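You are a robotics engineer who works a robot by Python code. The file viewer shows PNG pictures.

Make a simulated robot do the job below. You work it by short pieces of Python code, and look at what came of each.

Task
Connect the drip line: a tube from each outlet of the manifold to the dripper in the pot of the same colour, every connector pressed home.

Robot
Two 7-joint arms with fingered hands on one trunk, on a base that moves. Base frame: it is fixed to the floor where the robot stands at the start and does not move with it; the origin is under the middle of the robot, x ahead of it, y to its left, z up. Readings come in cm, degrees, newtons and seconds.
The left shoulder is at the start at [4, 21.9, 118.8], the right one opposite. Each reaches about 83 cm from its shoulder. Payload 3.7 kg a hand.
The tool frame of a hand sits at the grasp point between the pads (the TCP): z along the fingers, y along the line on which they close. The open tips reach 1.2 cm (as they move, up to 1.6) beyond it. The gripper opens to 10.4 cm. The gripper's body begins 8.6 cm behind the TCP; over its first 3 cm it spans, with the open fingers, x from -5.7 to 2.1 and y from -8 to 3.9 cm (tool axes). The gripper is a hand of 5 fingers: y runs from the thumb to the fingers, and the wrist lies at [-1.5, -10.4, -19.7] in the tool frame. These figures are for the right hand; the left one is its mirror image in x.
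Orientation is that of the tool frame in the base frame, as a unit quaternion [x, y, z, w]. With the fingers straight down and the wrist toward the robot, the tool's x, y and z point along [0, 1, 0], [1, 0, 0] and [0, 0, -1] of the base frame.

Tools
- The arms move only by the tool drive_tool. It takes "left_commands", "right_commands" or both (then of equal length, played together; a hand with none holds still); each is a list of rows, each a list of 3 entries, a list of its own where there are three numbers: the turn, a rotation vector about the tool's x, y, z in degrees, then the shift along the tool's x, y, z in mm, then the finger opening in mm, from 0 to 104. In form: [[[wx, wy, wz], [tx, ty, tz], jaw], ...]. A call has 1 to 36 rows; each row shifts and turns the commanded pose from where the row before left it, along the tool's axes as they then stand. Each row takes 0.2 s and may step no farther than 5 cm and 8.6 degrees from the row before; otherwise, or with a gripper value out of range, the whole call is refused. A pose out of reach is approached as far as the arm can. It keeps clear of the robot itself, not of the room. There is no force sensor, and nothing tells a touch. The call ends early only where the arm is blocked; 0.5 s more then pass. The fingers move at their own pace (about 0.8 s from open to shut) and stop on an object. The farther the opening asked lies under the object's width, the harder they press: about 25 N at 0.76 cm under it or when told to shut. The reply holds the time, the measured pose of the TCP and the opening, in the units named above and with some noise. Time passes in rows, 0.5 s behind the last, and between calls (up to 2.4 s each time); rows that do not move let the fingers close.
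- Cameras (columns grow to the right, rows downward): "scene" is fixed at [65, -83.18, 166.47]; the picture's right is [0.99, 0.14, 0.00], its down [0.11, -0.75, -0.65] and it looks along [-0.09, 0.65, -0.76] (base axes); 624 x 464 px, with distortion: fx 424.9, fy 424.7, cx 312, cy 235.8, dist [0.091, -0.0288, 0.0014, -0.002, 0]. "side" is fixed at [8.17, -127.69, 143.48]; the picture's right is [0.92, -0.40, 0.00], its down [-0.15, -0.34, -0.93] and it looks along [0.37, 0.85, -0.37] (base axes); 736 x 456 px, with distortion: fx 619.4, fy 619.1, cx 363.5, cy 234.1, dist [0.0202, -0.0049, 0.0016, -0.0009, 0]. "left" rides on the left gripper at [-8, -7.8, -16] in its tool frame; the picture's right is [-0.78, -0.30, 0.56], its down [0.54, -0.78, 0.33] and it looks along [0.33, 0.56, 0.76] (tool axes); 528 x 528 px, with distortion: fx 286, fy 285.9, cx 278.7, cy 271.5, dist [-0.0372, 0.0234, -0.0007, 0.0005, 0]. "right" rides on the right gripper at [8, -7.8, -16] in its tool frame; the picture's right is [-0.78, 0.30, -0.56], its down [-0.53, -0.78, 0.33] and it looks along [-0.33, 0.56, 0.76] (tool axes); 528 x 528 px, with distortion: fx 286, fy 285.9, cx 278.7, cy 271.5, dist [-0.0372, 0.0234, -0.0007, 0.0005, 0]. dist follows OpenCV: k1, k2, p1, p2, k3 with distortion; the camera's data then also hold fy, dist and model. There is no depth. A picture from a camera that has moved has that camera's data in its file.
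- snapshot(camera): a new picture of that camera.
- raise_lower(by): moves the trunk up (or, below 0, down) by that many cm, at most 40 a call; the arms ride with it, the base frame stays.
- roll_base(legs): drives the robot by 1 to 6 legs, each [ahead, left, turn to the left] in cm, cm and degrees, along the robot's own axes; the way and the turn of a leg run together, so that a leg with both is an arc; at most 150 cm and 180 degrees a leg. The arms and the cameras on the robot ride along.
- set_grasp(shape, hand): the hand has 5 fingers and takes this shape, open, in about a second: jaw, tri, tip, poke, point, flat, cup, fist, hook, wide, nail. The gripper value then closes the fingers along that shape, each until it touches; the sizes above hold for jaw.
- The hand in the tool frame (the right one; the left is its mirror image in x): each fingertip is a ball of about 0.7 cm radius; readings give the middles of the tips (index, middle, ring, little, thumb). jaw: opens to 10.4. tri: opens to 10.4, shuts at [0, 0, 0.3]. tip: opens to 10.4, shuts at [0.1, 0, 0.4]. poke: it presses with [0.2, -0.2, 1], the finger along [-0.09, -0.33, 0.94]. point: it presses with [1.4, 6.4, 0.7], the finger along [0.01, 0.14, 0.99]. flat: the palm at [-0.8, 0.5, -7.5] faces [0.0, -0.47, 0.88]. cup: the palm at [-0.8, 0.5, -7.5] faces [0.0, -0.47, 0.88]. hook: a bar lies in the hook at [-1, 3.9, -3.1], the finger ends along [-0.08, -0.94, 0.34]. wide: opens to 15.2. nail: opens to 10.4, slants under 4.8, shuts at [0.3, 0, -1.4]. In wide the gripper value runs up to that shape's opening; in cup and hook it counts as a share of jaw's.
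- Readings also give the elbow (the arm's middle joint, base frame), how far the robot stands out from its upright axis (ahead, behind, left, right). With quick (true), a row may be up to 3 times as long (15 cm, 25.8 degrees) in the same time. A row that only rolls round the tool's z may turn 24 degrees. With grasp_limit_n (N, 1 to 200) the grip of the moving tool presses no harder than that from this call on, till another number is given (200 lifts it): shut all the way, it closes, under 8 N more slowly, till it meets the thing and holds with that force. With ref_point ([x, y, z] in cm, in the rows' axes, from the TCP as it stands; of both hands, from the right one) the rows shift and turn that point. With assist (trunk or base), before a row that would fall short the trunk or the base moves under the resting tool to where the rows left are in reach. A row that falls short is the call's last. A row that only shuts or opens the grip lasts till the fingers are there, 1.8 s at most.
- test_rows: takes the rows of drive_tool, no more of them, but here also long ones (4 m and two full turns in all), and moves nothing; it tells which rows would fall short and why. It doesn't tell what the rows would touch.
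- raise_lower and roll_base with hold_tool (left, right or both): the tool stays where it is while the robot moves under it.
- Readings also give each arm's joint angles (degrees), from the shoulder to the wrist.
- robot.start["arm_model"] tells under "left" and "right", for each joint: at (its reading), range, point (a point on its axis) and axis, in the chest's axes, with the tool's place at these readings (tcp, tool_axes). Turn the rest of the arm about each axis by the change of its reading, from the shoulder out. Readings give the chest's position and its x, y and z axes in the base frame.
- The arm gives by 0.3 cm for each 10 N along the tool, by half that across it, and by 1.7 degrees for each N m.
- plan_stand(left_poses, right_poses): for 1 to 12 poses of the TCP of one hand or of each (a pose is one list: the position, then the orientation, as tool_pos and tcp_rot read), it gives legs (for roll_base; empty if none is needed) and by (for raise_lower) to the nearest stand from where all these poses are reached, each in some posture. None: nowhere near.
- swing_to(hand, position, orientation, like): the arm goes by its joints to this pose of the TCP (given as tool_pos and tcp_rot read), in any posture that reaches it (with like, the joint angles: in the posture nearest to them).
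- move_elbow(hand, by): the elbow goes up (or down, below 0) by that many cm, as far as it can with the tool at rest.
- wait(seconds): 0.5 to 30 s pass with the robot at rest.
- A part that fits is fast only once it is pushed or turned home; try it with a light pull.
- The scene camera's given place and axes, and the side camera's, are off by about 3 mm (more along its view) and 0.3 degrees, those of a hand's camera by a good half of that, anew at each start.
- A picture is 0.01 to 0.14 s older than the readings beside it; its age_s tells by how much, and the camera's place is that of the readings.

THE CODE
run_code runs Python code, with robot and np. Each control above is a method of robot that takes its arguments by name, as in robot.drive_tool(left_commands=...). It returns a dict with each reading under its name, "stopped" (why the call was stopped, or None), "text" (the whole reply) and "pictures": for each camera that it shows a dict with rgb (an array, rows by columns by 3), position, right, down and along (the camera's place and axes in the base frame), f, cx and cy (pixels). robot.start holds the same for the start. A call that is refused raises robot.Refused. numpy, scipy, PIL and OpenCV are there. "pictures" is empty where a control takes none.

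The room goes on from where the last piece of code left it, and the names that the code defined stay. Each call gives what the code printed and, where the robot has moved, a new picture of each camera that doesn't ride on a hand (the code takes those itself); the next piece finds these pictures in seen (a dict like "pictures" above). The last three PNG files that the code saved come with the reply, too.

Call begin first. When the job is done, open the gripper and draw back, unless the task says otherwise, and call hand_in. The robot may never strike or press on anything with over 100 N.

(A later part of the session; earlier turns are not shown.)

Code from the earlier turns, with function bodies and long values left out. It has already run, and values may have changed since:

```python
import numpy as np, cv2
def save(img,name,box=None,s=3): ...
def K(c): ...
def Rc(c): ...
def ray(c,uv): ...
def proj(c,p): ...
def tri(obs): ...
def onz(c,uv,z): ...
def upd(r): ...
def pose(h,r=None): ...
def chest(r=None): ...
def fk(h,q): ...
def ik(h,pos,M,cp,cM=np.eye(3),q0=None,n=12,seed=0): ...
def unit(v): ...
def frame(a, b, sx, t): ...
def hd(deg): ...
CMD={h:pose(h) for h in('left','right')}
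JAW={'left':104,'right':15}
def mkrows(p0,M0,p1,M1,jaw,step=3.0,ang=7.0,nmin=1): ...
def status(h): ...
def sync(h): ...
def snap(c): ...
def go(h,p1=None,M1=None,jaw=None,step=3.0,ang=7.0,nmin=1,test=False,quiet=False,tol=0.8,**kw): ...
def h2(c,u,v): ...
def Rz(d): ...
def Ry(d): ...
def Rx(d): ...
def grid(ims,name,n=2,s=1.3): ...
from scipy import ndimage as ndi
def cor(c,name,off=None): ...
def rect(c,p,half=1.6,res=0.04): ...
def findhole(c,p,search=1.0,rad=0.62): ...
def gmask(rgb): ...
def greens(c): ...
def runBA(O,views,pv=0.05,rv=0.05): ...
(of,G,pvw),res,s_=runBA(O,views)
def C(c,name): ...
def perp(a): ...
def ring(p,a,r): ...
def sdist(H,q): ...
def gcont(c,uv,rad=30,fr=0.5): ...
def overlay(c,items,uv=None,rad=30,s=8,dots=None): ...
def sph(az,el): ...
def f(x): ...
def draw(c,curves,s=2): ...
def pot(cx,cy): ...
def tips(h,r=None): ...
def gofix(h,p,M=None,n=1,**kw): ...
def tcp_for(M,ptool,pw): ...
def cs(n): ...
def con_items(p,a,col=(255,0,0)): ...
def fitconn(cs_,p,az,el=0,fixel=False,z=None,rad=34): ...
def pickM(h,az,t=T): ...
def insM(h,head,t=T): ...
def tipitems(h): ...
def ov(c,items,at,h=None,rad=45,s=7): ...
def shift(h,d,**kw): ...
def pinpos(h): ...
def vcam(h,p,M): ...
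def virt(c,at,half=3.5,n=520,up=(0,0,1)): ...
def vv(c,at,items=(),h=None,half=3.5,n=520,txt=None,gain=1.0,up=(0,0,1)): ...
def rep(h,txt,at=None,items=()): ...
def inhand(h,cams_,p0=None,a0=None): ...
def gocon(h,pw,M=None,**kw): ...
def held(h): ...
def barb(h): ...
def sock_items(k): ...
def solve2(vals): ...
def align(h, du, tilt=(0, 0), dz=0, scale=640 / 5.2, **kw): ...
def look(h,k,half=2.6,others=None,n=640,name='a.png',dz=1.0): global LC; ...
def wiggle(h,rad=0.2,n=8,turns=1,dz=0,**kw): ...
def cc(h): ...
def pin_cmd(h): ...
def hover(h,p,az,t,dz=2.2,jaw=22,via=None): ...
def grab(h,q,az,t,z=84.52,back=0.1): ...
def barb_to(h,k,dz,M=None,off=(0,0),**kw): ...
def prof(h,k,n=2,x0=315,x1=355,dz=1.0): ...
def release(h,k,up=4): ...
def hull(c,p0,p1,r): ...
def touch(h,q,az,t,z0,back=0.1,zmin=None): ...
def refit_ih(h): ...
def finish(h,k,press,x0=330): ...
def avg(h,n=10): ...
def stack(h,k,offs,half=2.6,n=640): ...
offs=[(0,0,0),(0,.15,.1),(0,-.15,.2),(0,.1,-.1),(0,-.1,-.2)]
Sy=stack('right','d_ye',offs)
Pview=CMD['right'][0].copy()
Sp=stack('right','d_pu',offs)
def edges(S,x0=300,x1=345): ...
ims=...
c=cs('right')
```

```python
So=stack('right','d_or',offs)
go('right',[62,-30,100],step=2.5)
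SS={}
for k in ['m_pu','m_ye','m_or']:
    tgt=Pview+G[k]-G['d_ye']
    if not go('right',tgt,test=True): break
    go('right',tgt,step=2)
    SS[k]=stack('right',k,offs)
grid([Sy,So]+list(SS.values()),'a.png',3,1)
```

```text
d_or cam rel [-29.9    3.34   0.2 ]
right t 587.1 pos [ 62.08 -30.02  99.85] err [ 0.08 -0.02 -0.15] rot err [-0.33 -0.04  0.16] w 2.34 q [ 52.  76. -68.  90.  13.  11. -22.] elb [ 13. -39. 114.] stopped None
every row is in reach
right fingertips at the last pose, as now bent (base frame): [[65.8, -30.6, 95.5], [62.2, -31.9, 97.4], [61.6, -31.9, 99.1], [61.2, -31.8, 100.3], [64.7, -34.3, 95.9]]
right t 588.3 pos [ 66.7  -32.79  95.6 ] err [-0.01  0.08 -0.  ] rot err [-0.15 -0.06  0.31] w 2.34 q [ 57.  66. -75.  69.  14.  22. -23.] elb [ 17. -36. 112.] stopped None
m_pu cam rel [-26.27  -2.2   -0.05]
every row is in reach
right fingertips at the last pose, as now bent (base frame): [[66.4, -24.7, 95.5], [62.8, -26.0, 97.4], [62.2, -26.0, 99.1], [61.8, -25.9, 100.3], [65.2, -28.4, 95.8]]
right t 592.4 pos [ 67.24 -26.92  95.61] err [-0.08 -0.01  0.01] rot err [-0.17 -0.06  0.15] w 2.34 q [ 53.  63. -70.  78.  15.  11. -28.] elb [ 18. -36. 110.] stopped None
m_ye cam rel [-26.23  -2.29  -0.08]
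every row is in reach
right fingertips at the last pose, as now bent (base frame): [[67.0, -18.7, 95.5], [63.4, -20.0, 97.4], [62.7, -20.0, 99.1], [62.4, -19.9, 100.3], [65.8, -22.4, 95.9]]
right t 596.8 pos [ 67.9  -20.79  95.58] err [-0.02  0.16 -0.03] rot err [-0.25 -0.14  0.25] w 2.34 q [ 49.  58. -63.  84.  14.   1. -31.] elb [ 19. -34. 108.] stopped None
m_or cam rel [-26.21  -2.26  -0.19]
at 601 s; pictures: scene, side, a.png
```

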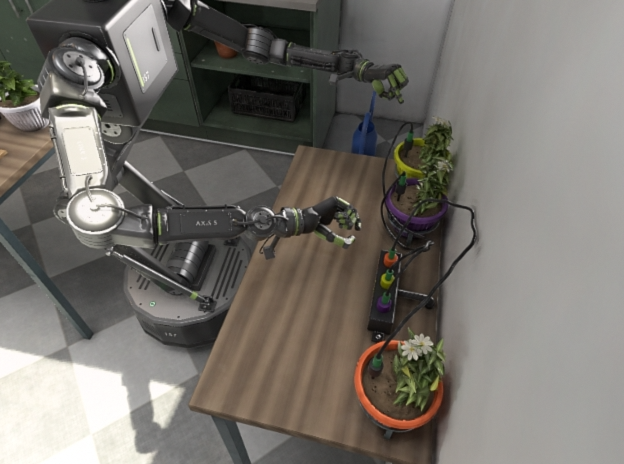

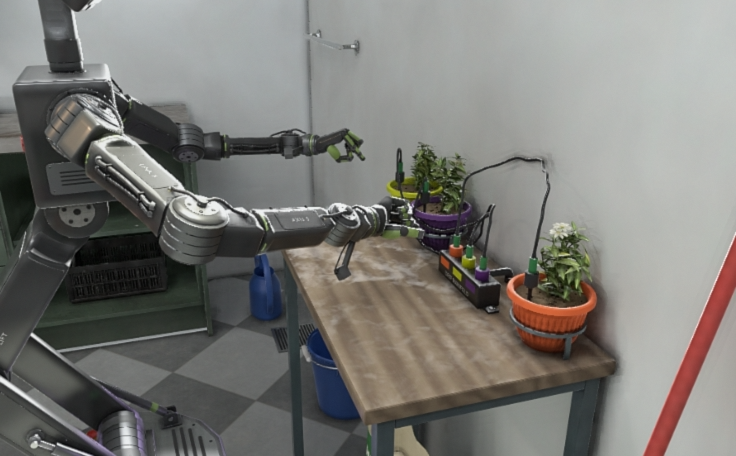

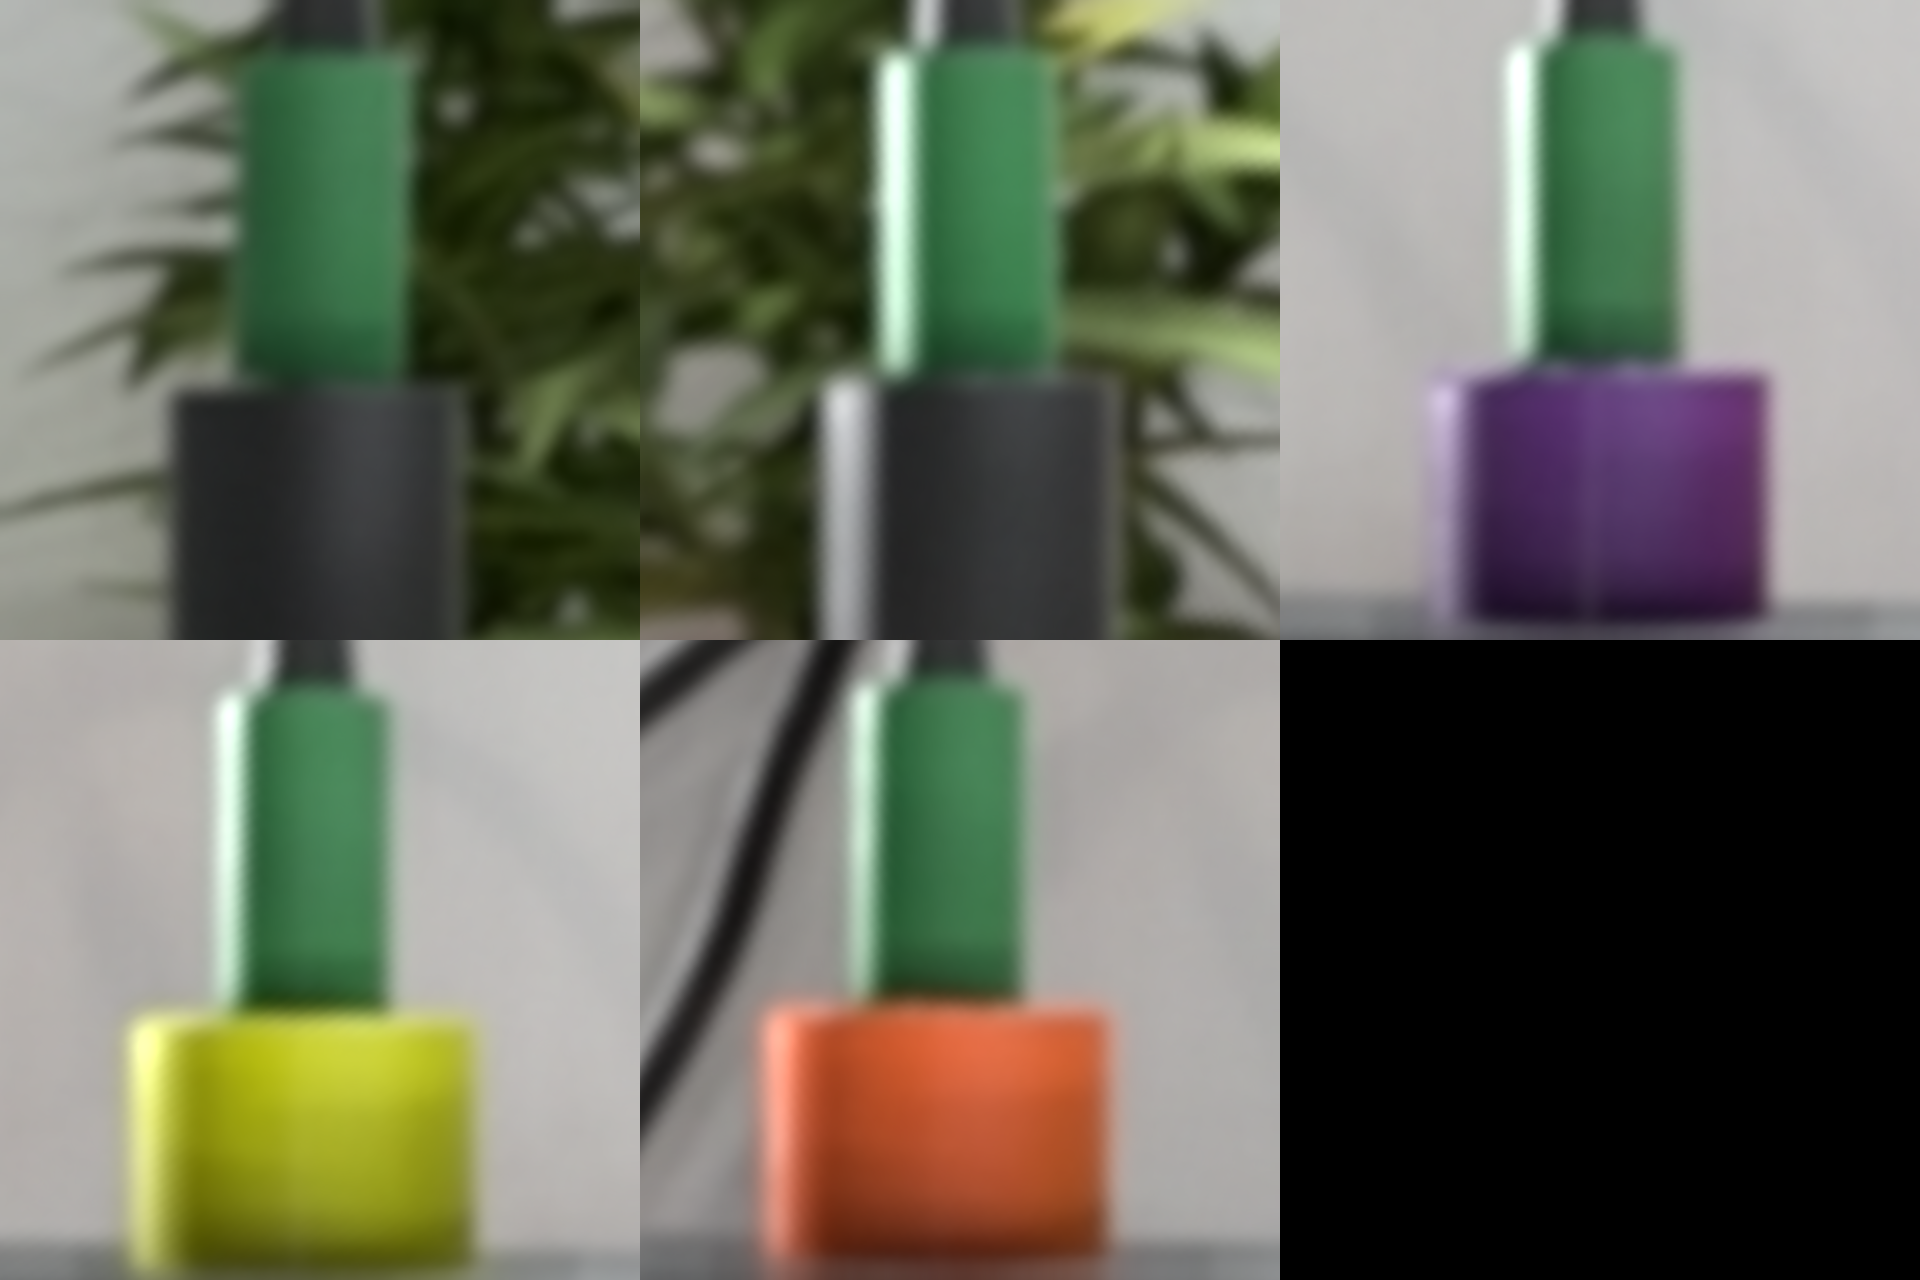

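```python
go('right',[60,-20,103],step=2.5)
Mr=CMD['right'][1]
if go('right',[54,-20,108],test=True): go('right',[54,-20,108],step=2.5)
if go('left',[64,35,104],test=True): go('left',[64,35,104],step=2.5)
if go('left',[57,36,108],test=True): go('left',[57,36,108],step=2.5)
for h in ['left','right']:
    r=upd(robot.set_grasp(shape='jaw',hand=h)); print(r['stopped']); JAW[h]=104
robot.wait(seconds=3)
for h in ['left','right']: status(h)
s=cs('side'); save(s['rgb'],'a.png',(320,100,620,370),4)
s0=robot.start['pictures']['scene']['rgb']; s1=cs('scene')['rgb']
grid([cv2.resize(x[80:464,250:520],None,fx=2.5,fy=2.5,interpolation=cv2.INTER_CUBIC) for x in (s0,s1)],'b.png',2,1)
```

```text
right t 602.0 pos [ 59.62 -20.07 103.16] err [-0.38 -0.07  0.16] rot err [-0.23  0.1   0.07] w 2.34 q [ 42.  74. -54. 110.  15. -11. -25.] elb [ 13. -38. 112.] stopped None
every row is in reach
right fingertips at the last pose, as now bent (base frame): [[53.0, -17.8, 107.9], [49.4, -19.1, 109.8], [48.8, -19.1, 111.5], [48.4, -19.0, 112.7], [51.8, -21.5, 108.2]]
right t 603.8 pos [ 53.85 -19.92 108.15] err [-0.15  0.08  0.15] rot err [-0.22  0.11  0.23] w 2.34 q [ 36.  88. -46. 124.  10. -13. -12.] elb [  8. -40. 118.] stopped None
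every row is in reach
left fingertips at the last pose, as now bent (base frame): [[64.2, 34.8, 104.1], [61.3, 38.4, 106.4], [61.7, 40.2, 106.5], [61.8, 41.6, 106.7], [60.9, 36.9, 106.1]]
left t 605.5 pos [ 64.05  35.14 104.16] err [0.05 0.14 0.16] rot err [-0.13  0.12  0.28] w 0.02 q [ 38.  54. -38.  92. -34.  13.  97.] elb [ 20.  60. 104.] stopped None
every row is in reach
left fingertips at the last pose, as now bent (base frame): [[57.2, 35.8, 108.1], [54.3, 39.4, 110.4], [54.7, 41.2, 110.6], [54.8, 42.6, 110.8], [53.8, 37.9, 110.2]]
left t 606.8 pos [ 57.08  36.37 108.22] err [0.08 0.37 0.22] rot err [-0.13  0.12  0.28] w 0.02 q [ 28.  68. -32. 110. -28.   6. 100.] elb [ 14.  64. 108.] stopped None
None
None
left t 608.6 pos [ 57.16  36.2  108.28] err [0.16 0.2  0.28] rot err [-0.1   0.07  0.19] w 10.31 q [ 28.  67. -32. 110. -28.   7. 100.] elb [ 14.  65. 108.] stopped None
right t 608.6 pos [ 53.73 -19.89 107.99] err [-0.27  0.11 -0.01] rot err [-0.06 -0.07  0.38] w 9.77 q [ 36.  88. -46. 124.  12. -13. -14.] elb [  8. -39. 118.] stopped None
at 612 s; pictures: scene, side, a.png, b.png
```

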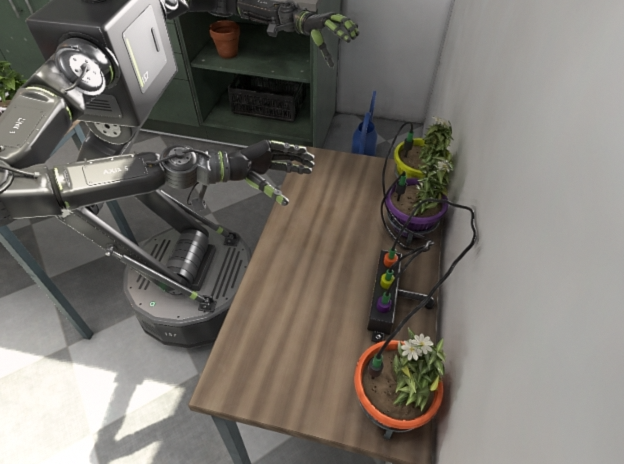

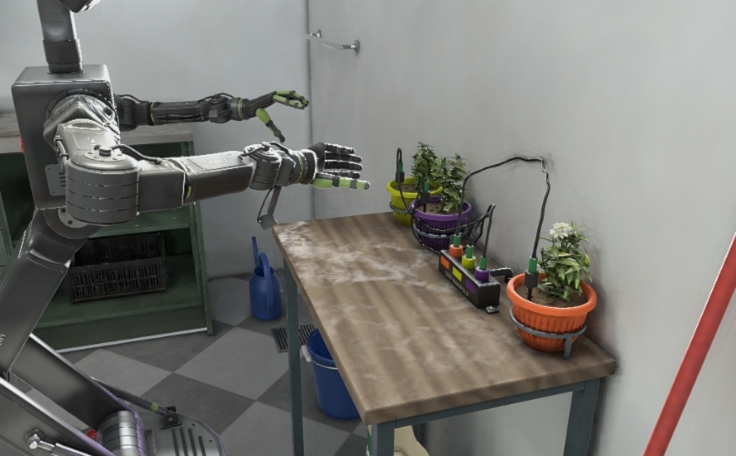

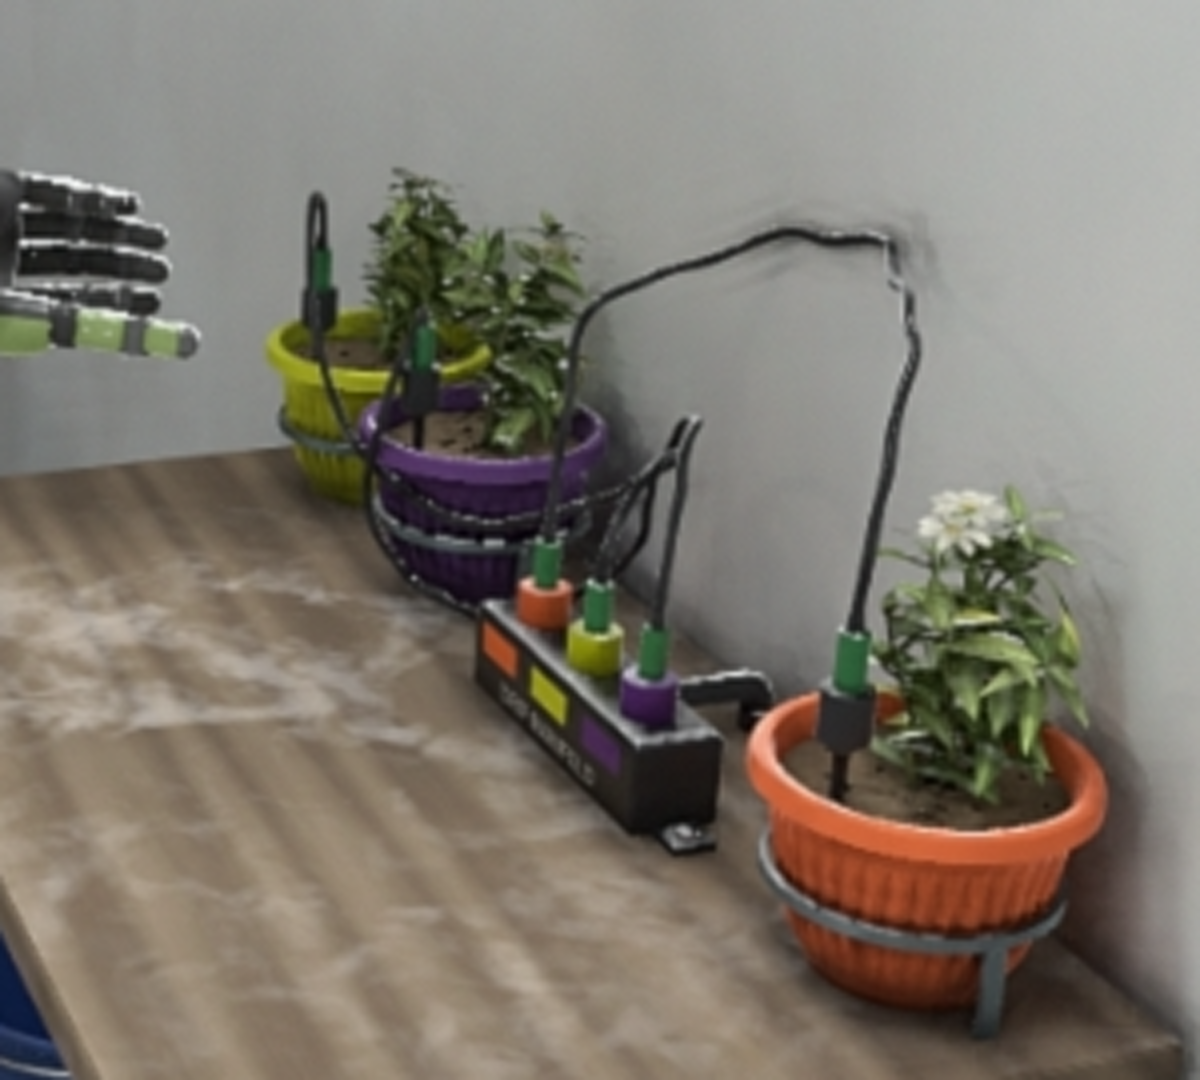

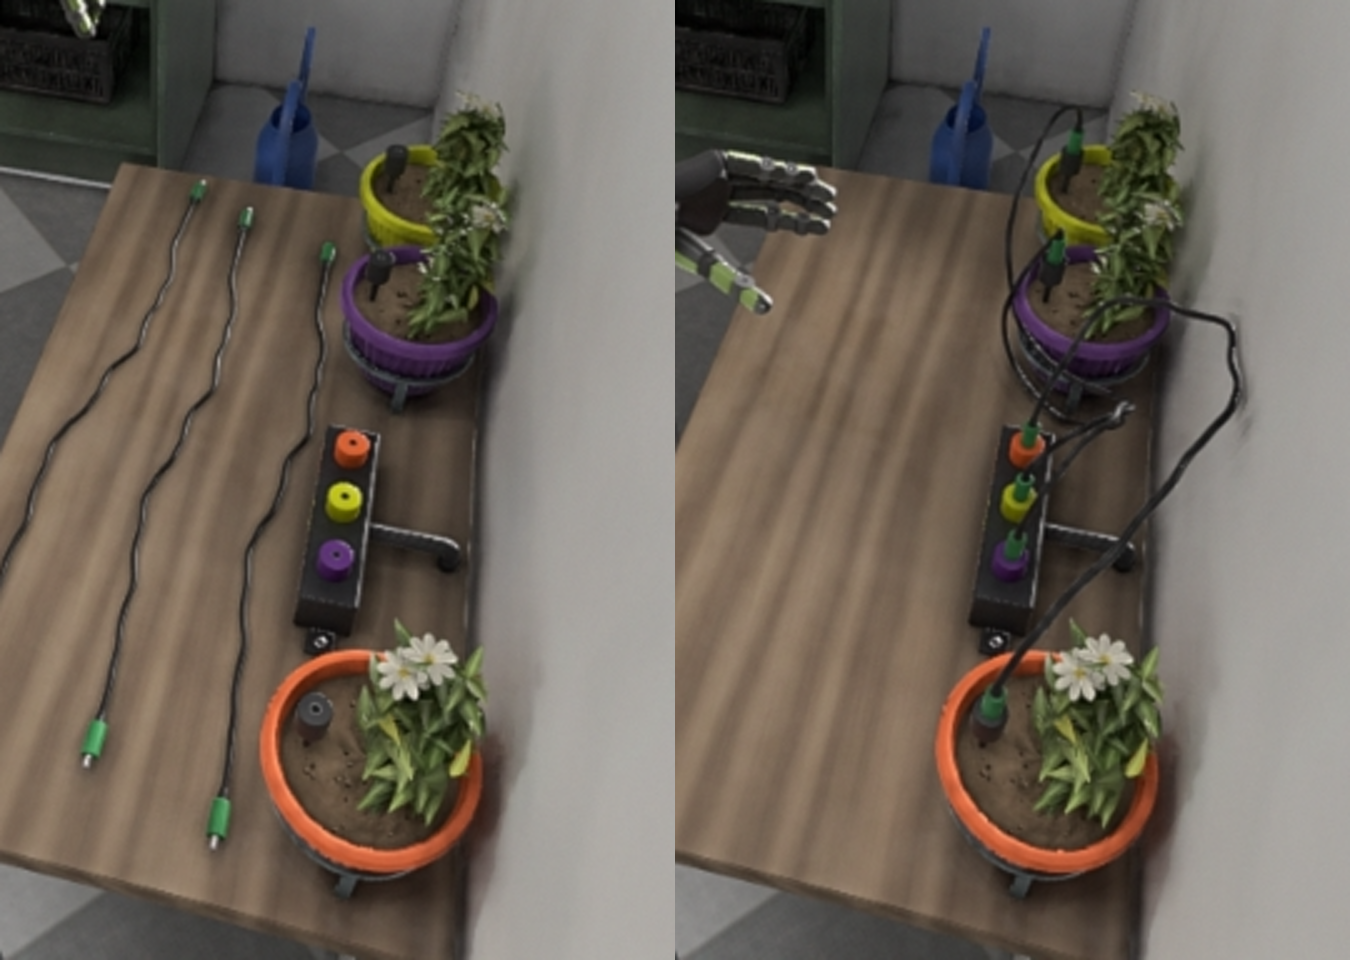

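Request:
hand_in()

```text
Handed in.
```

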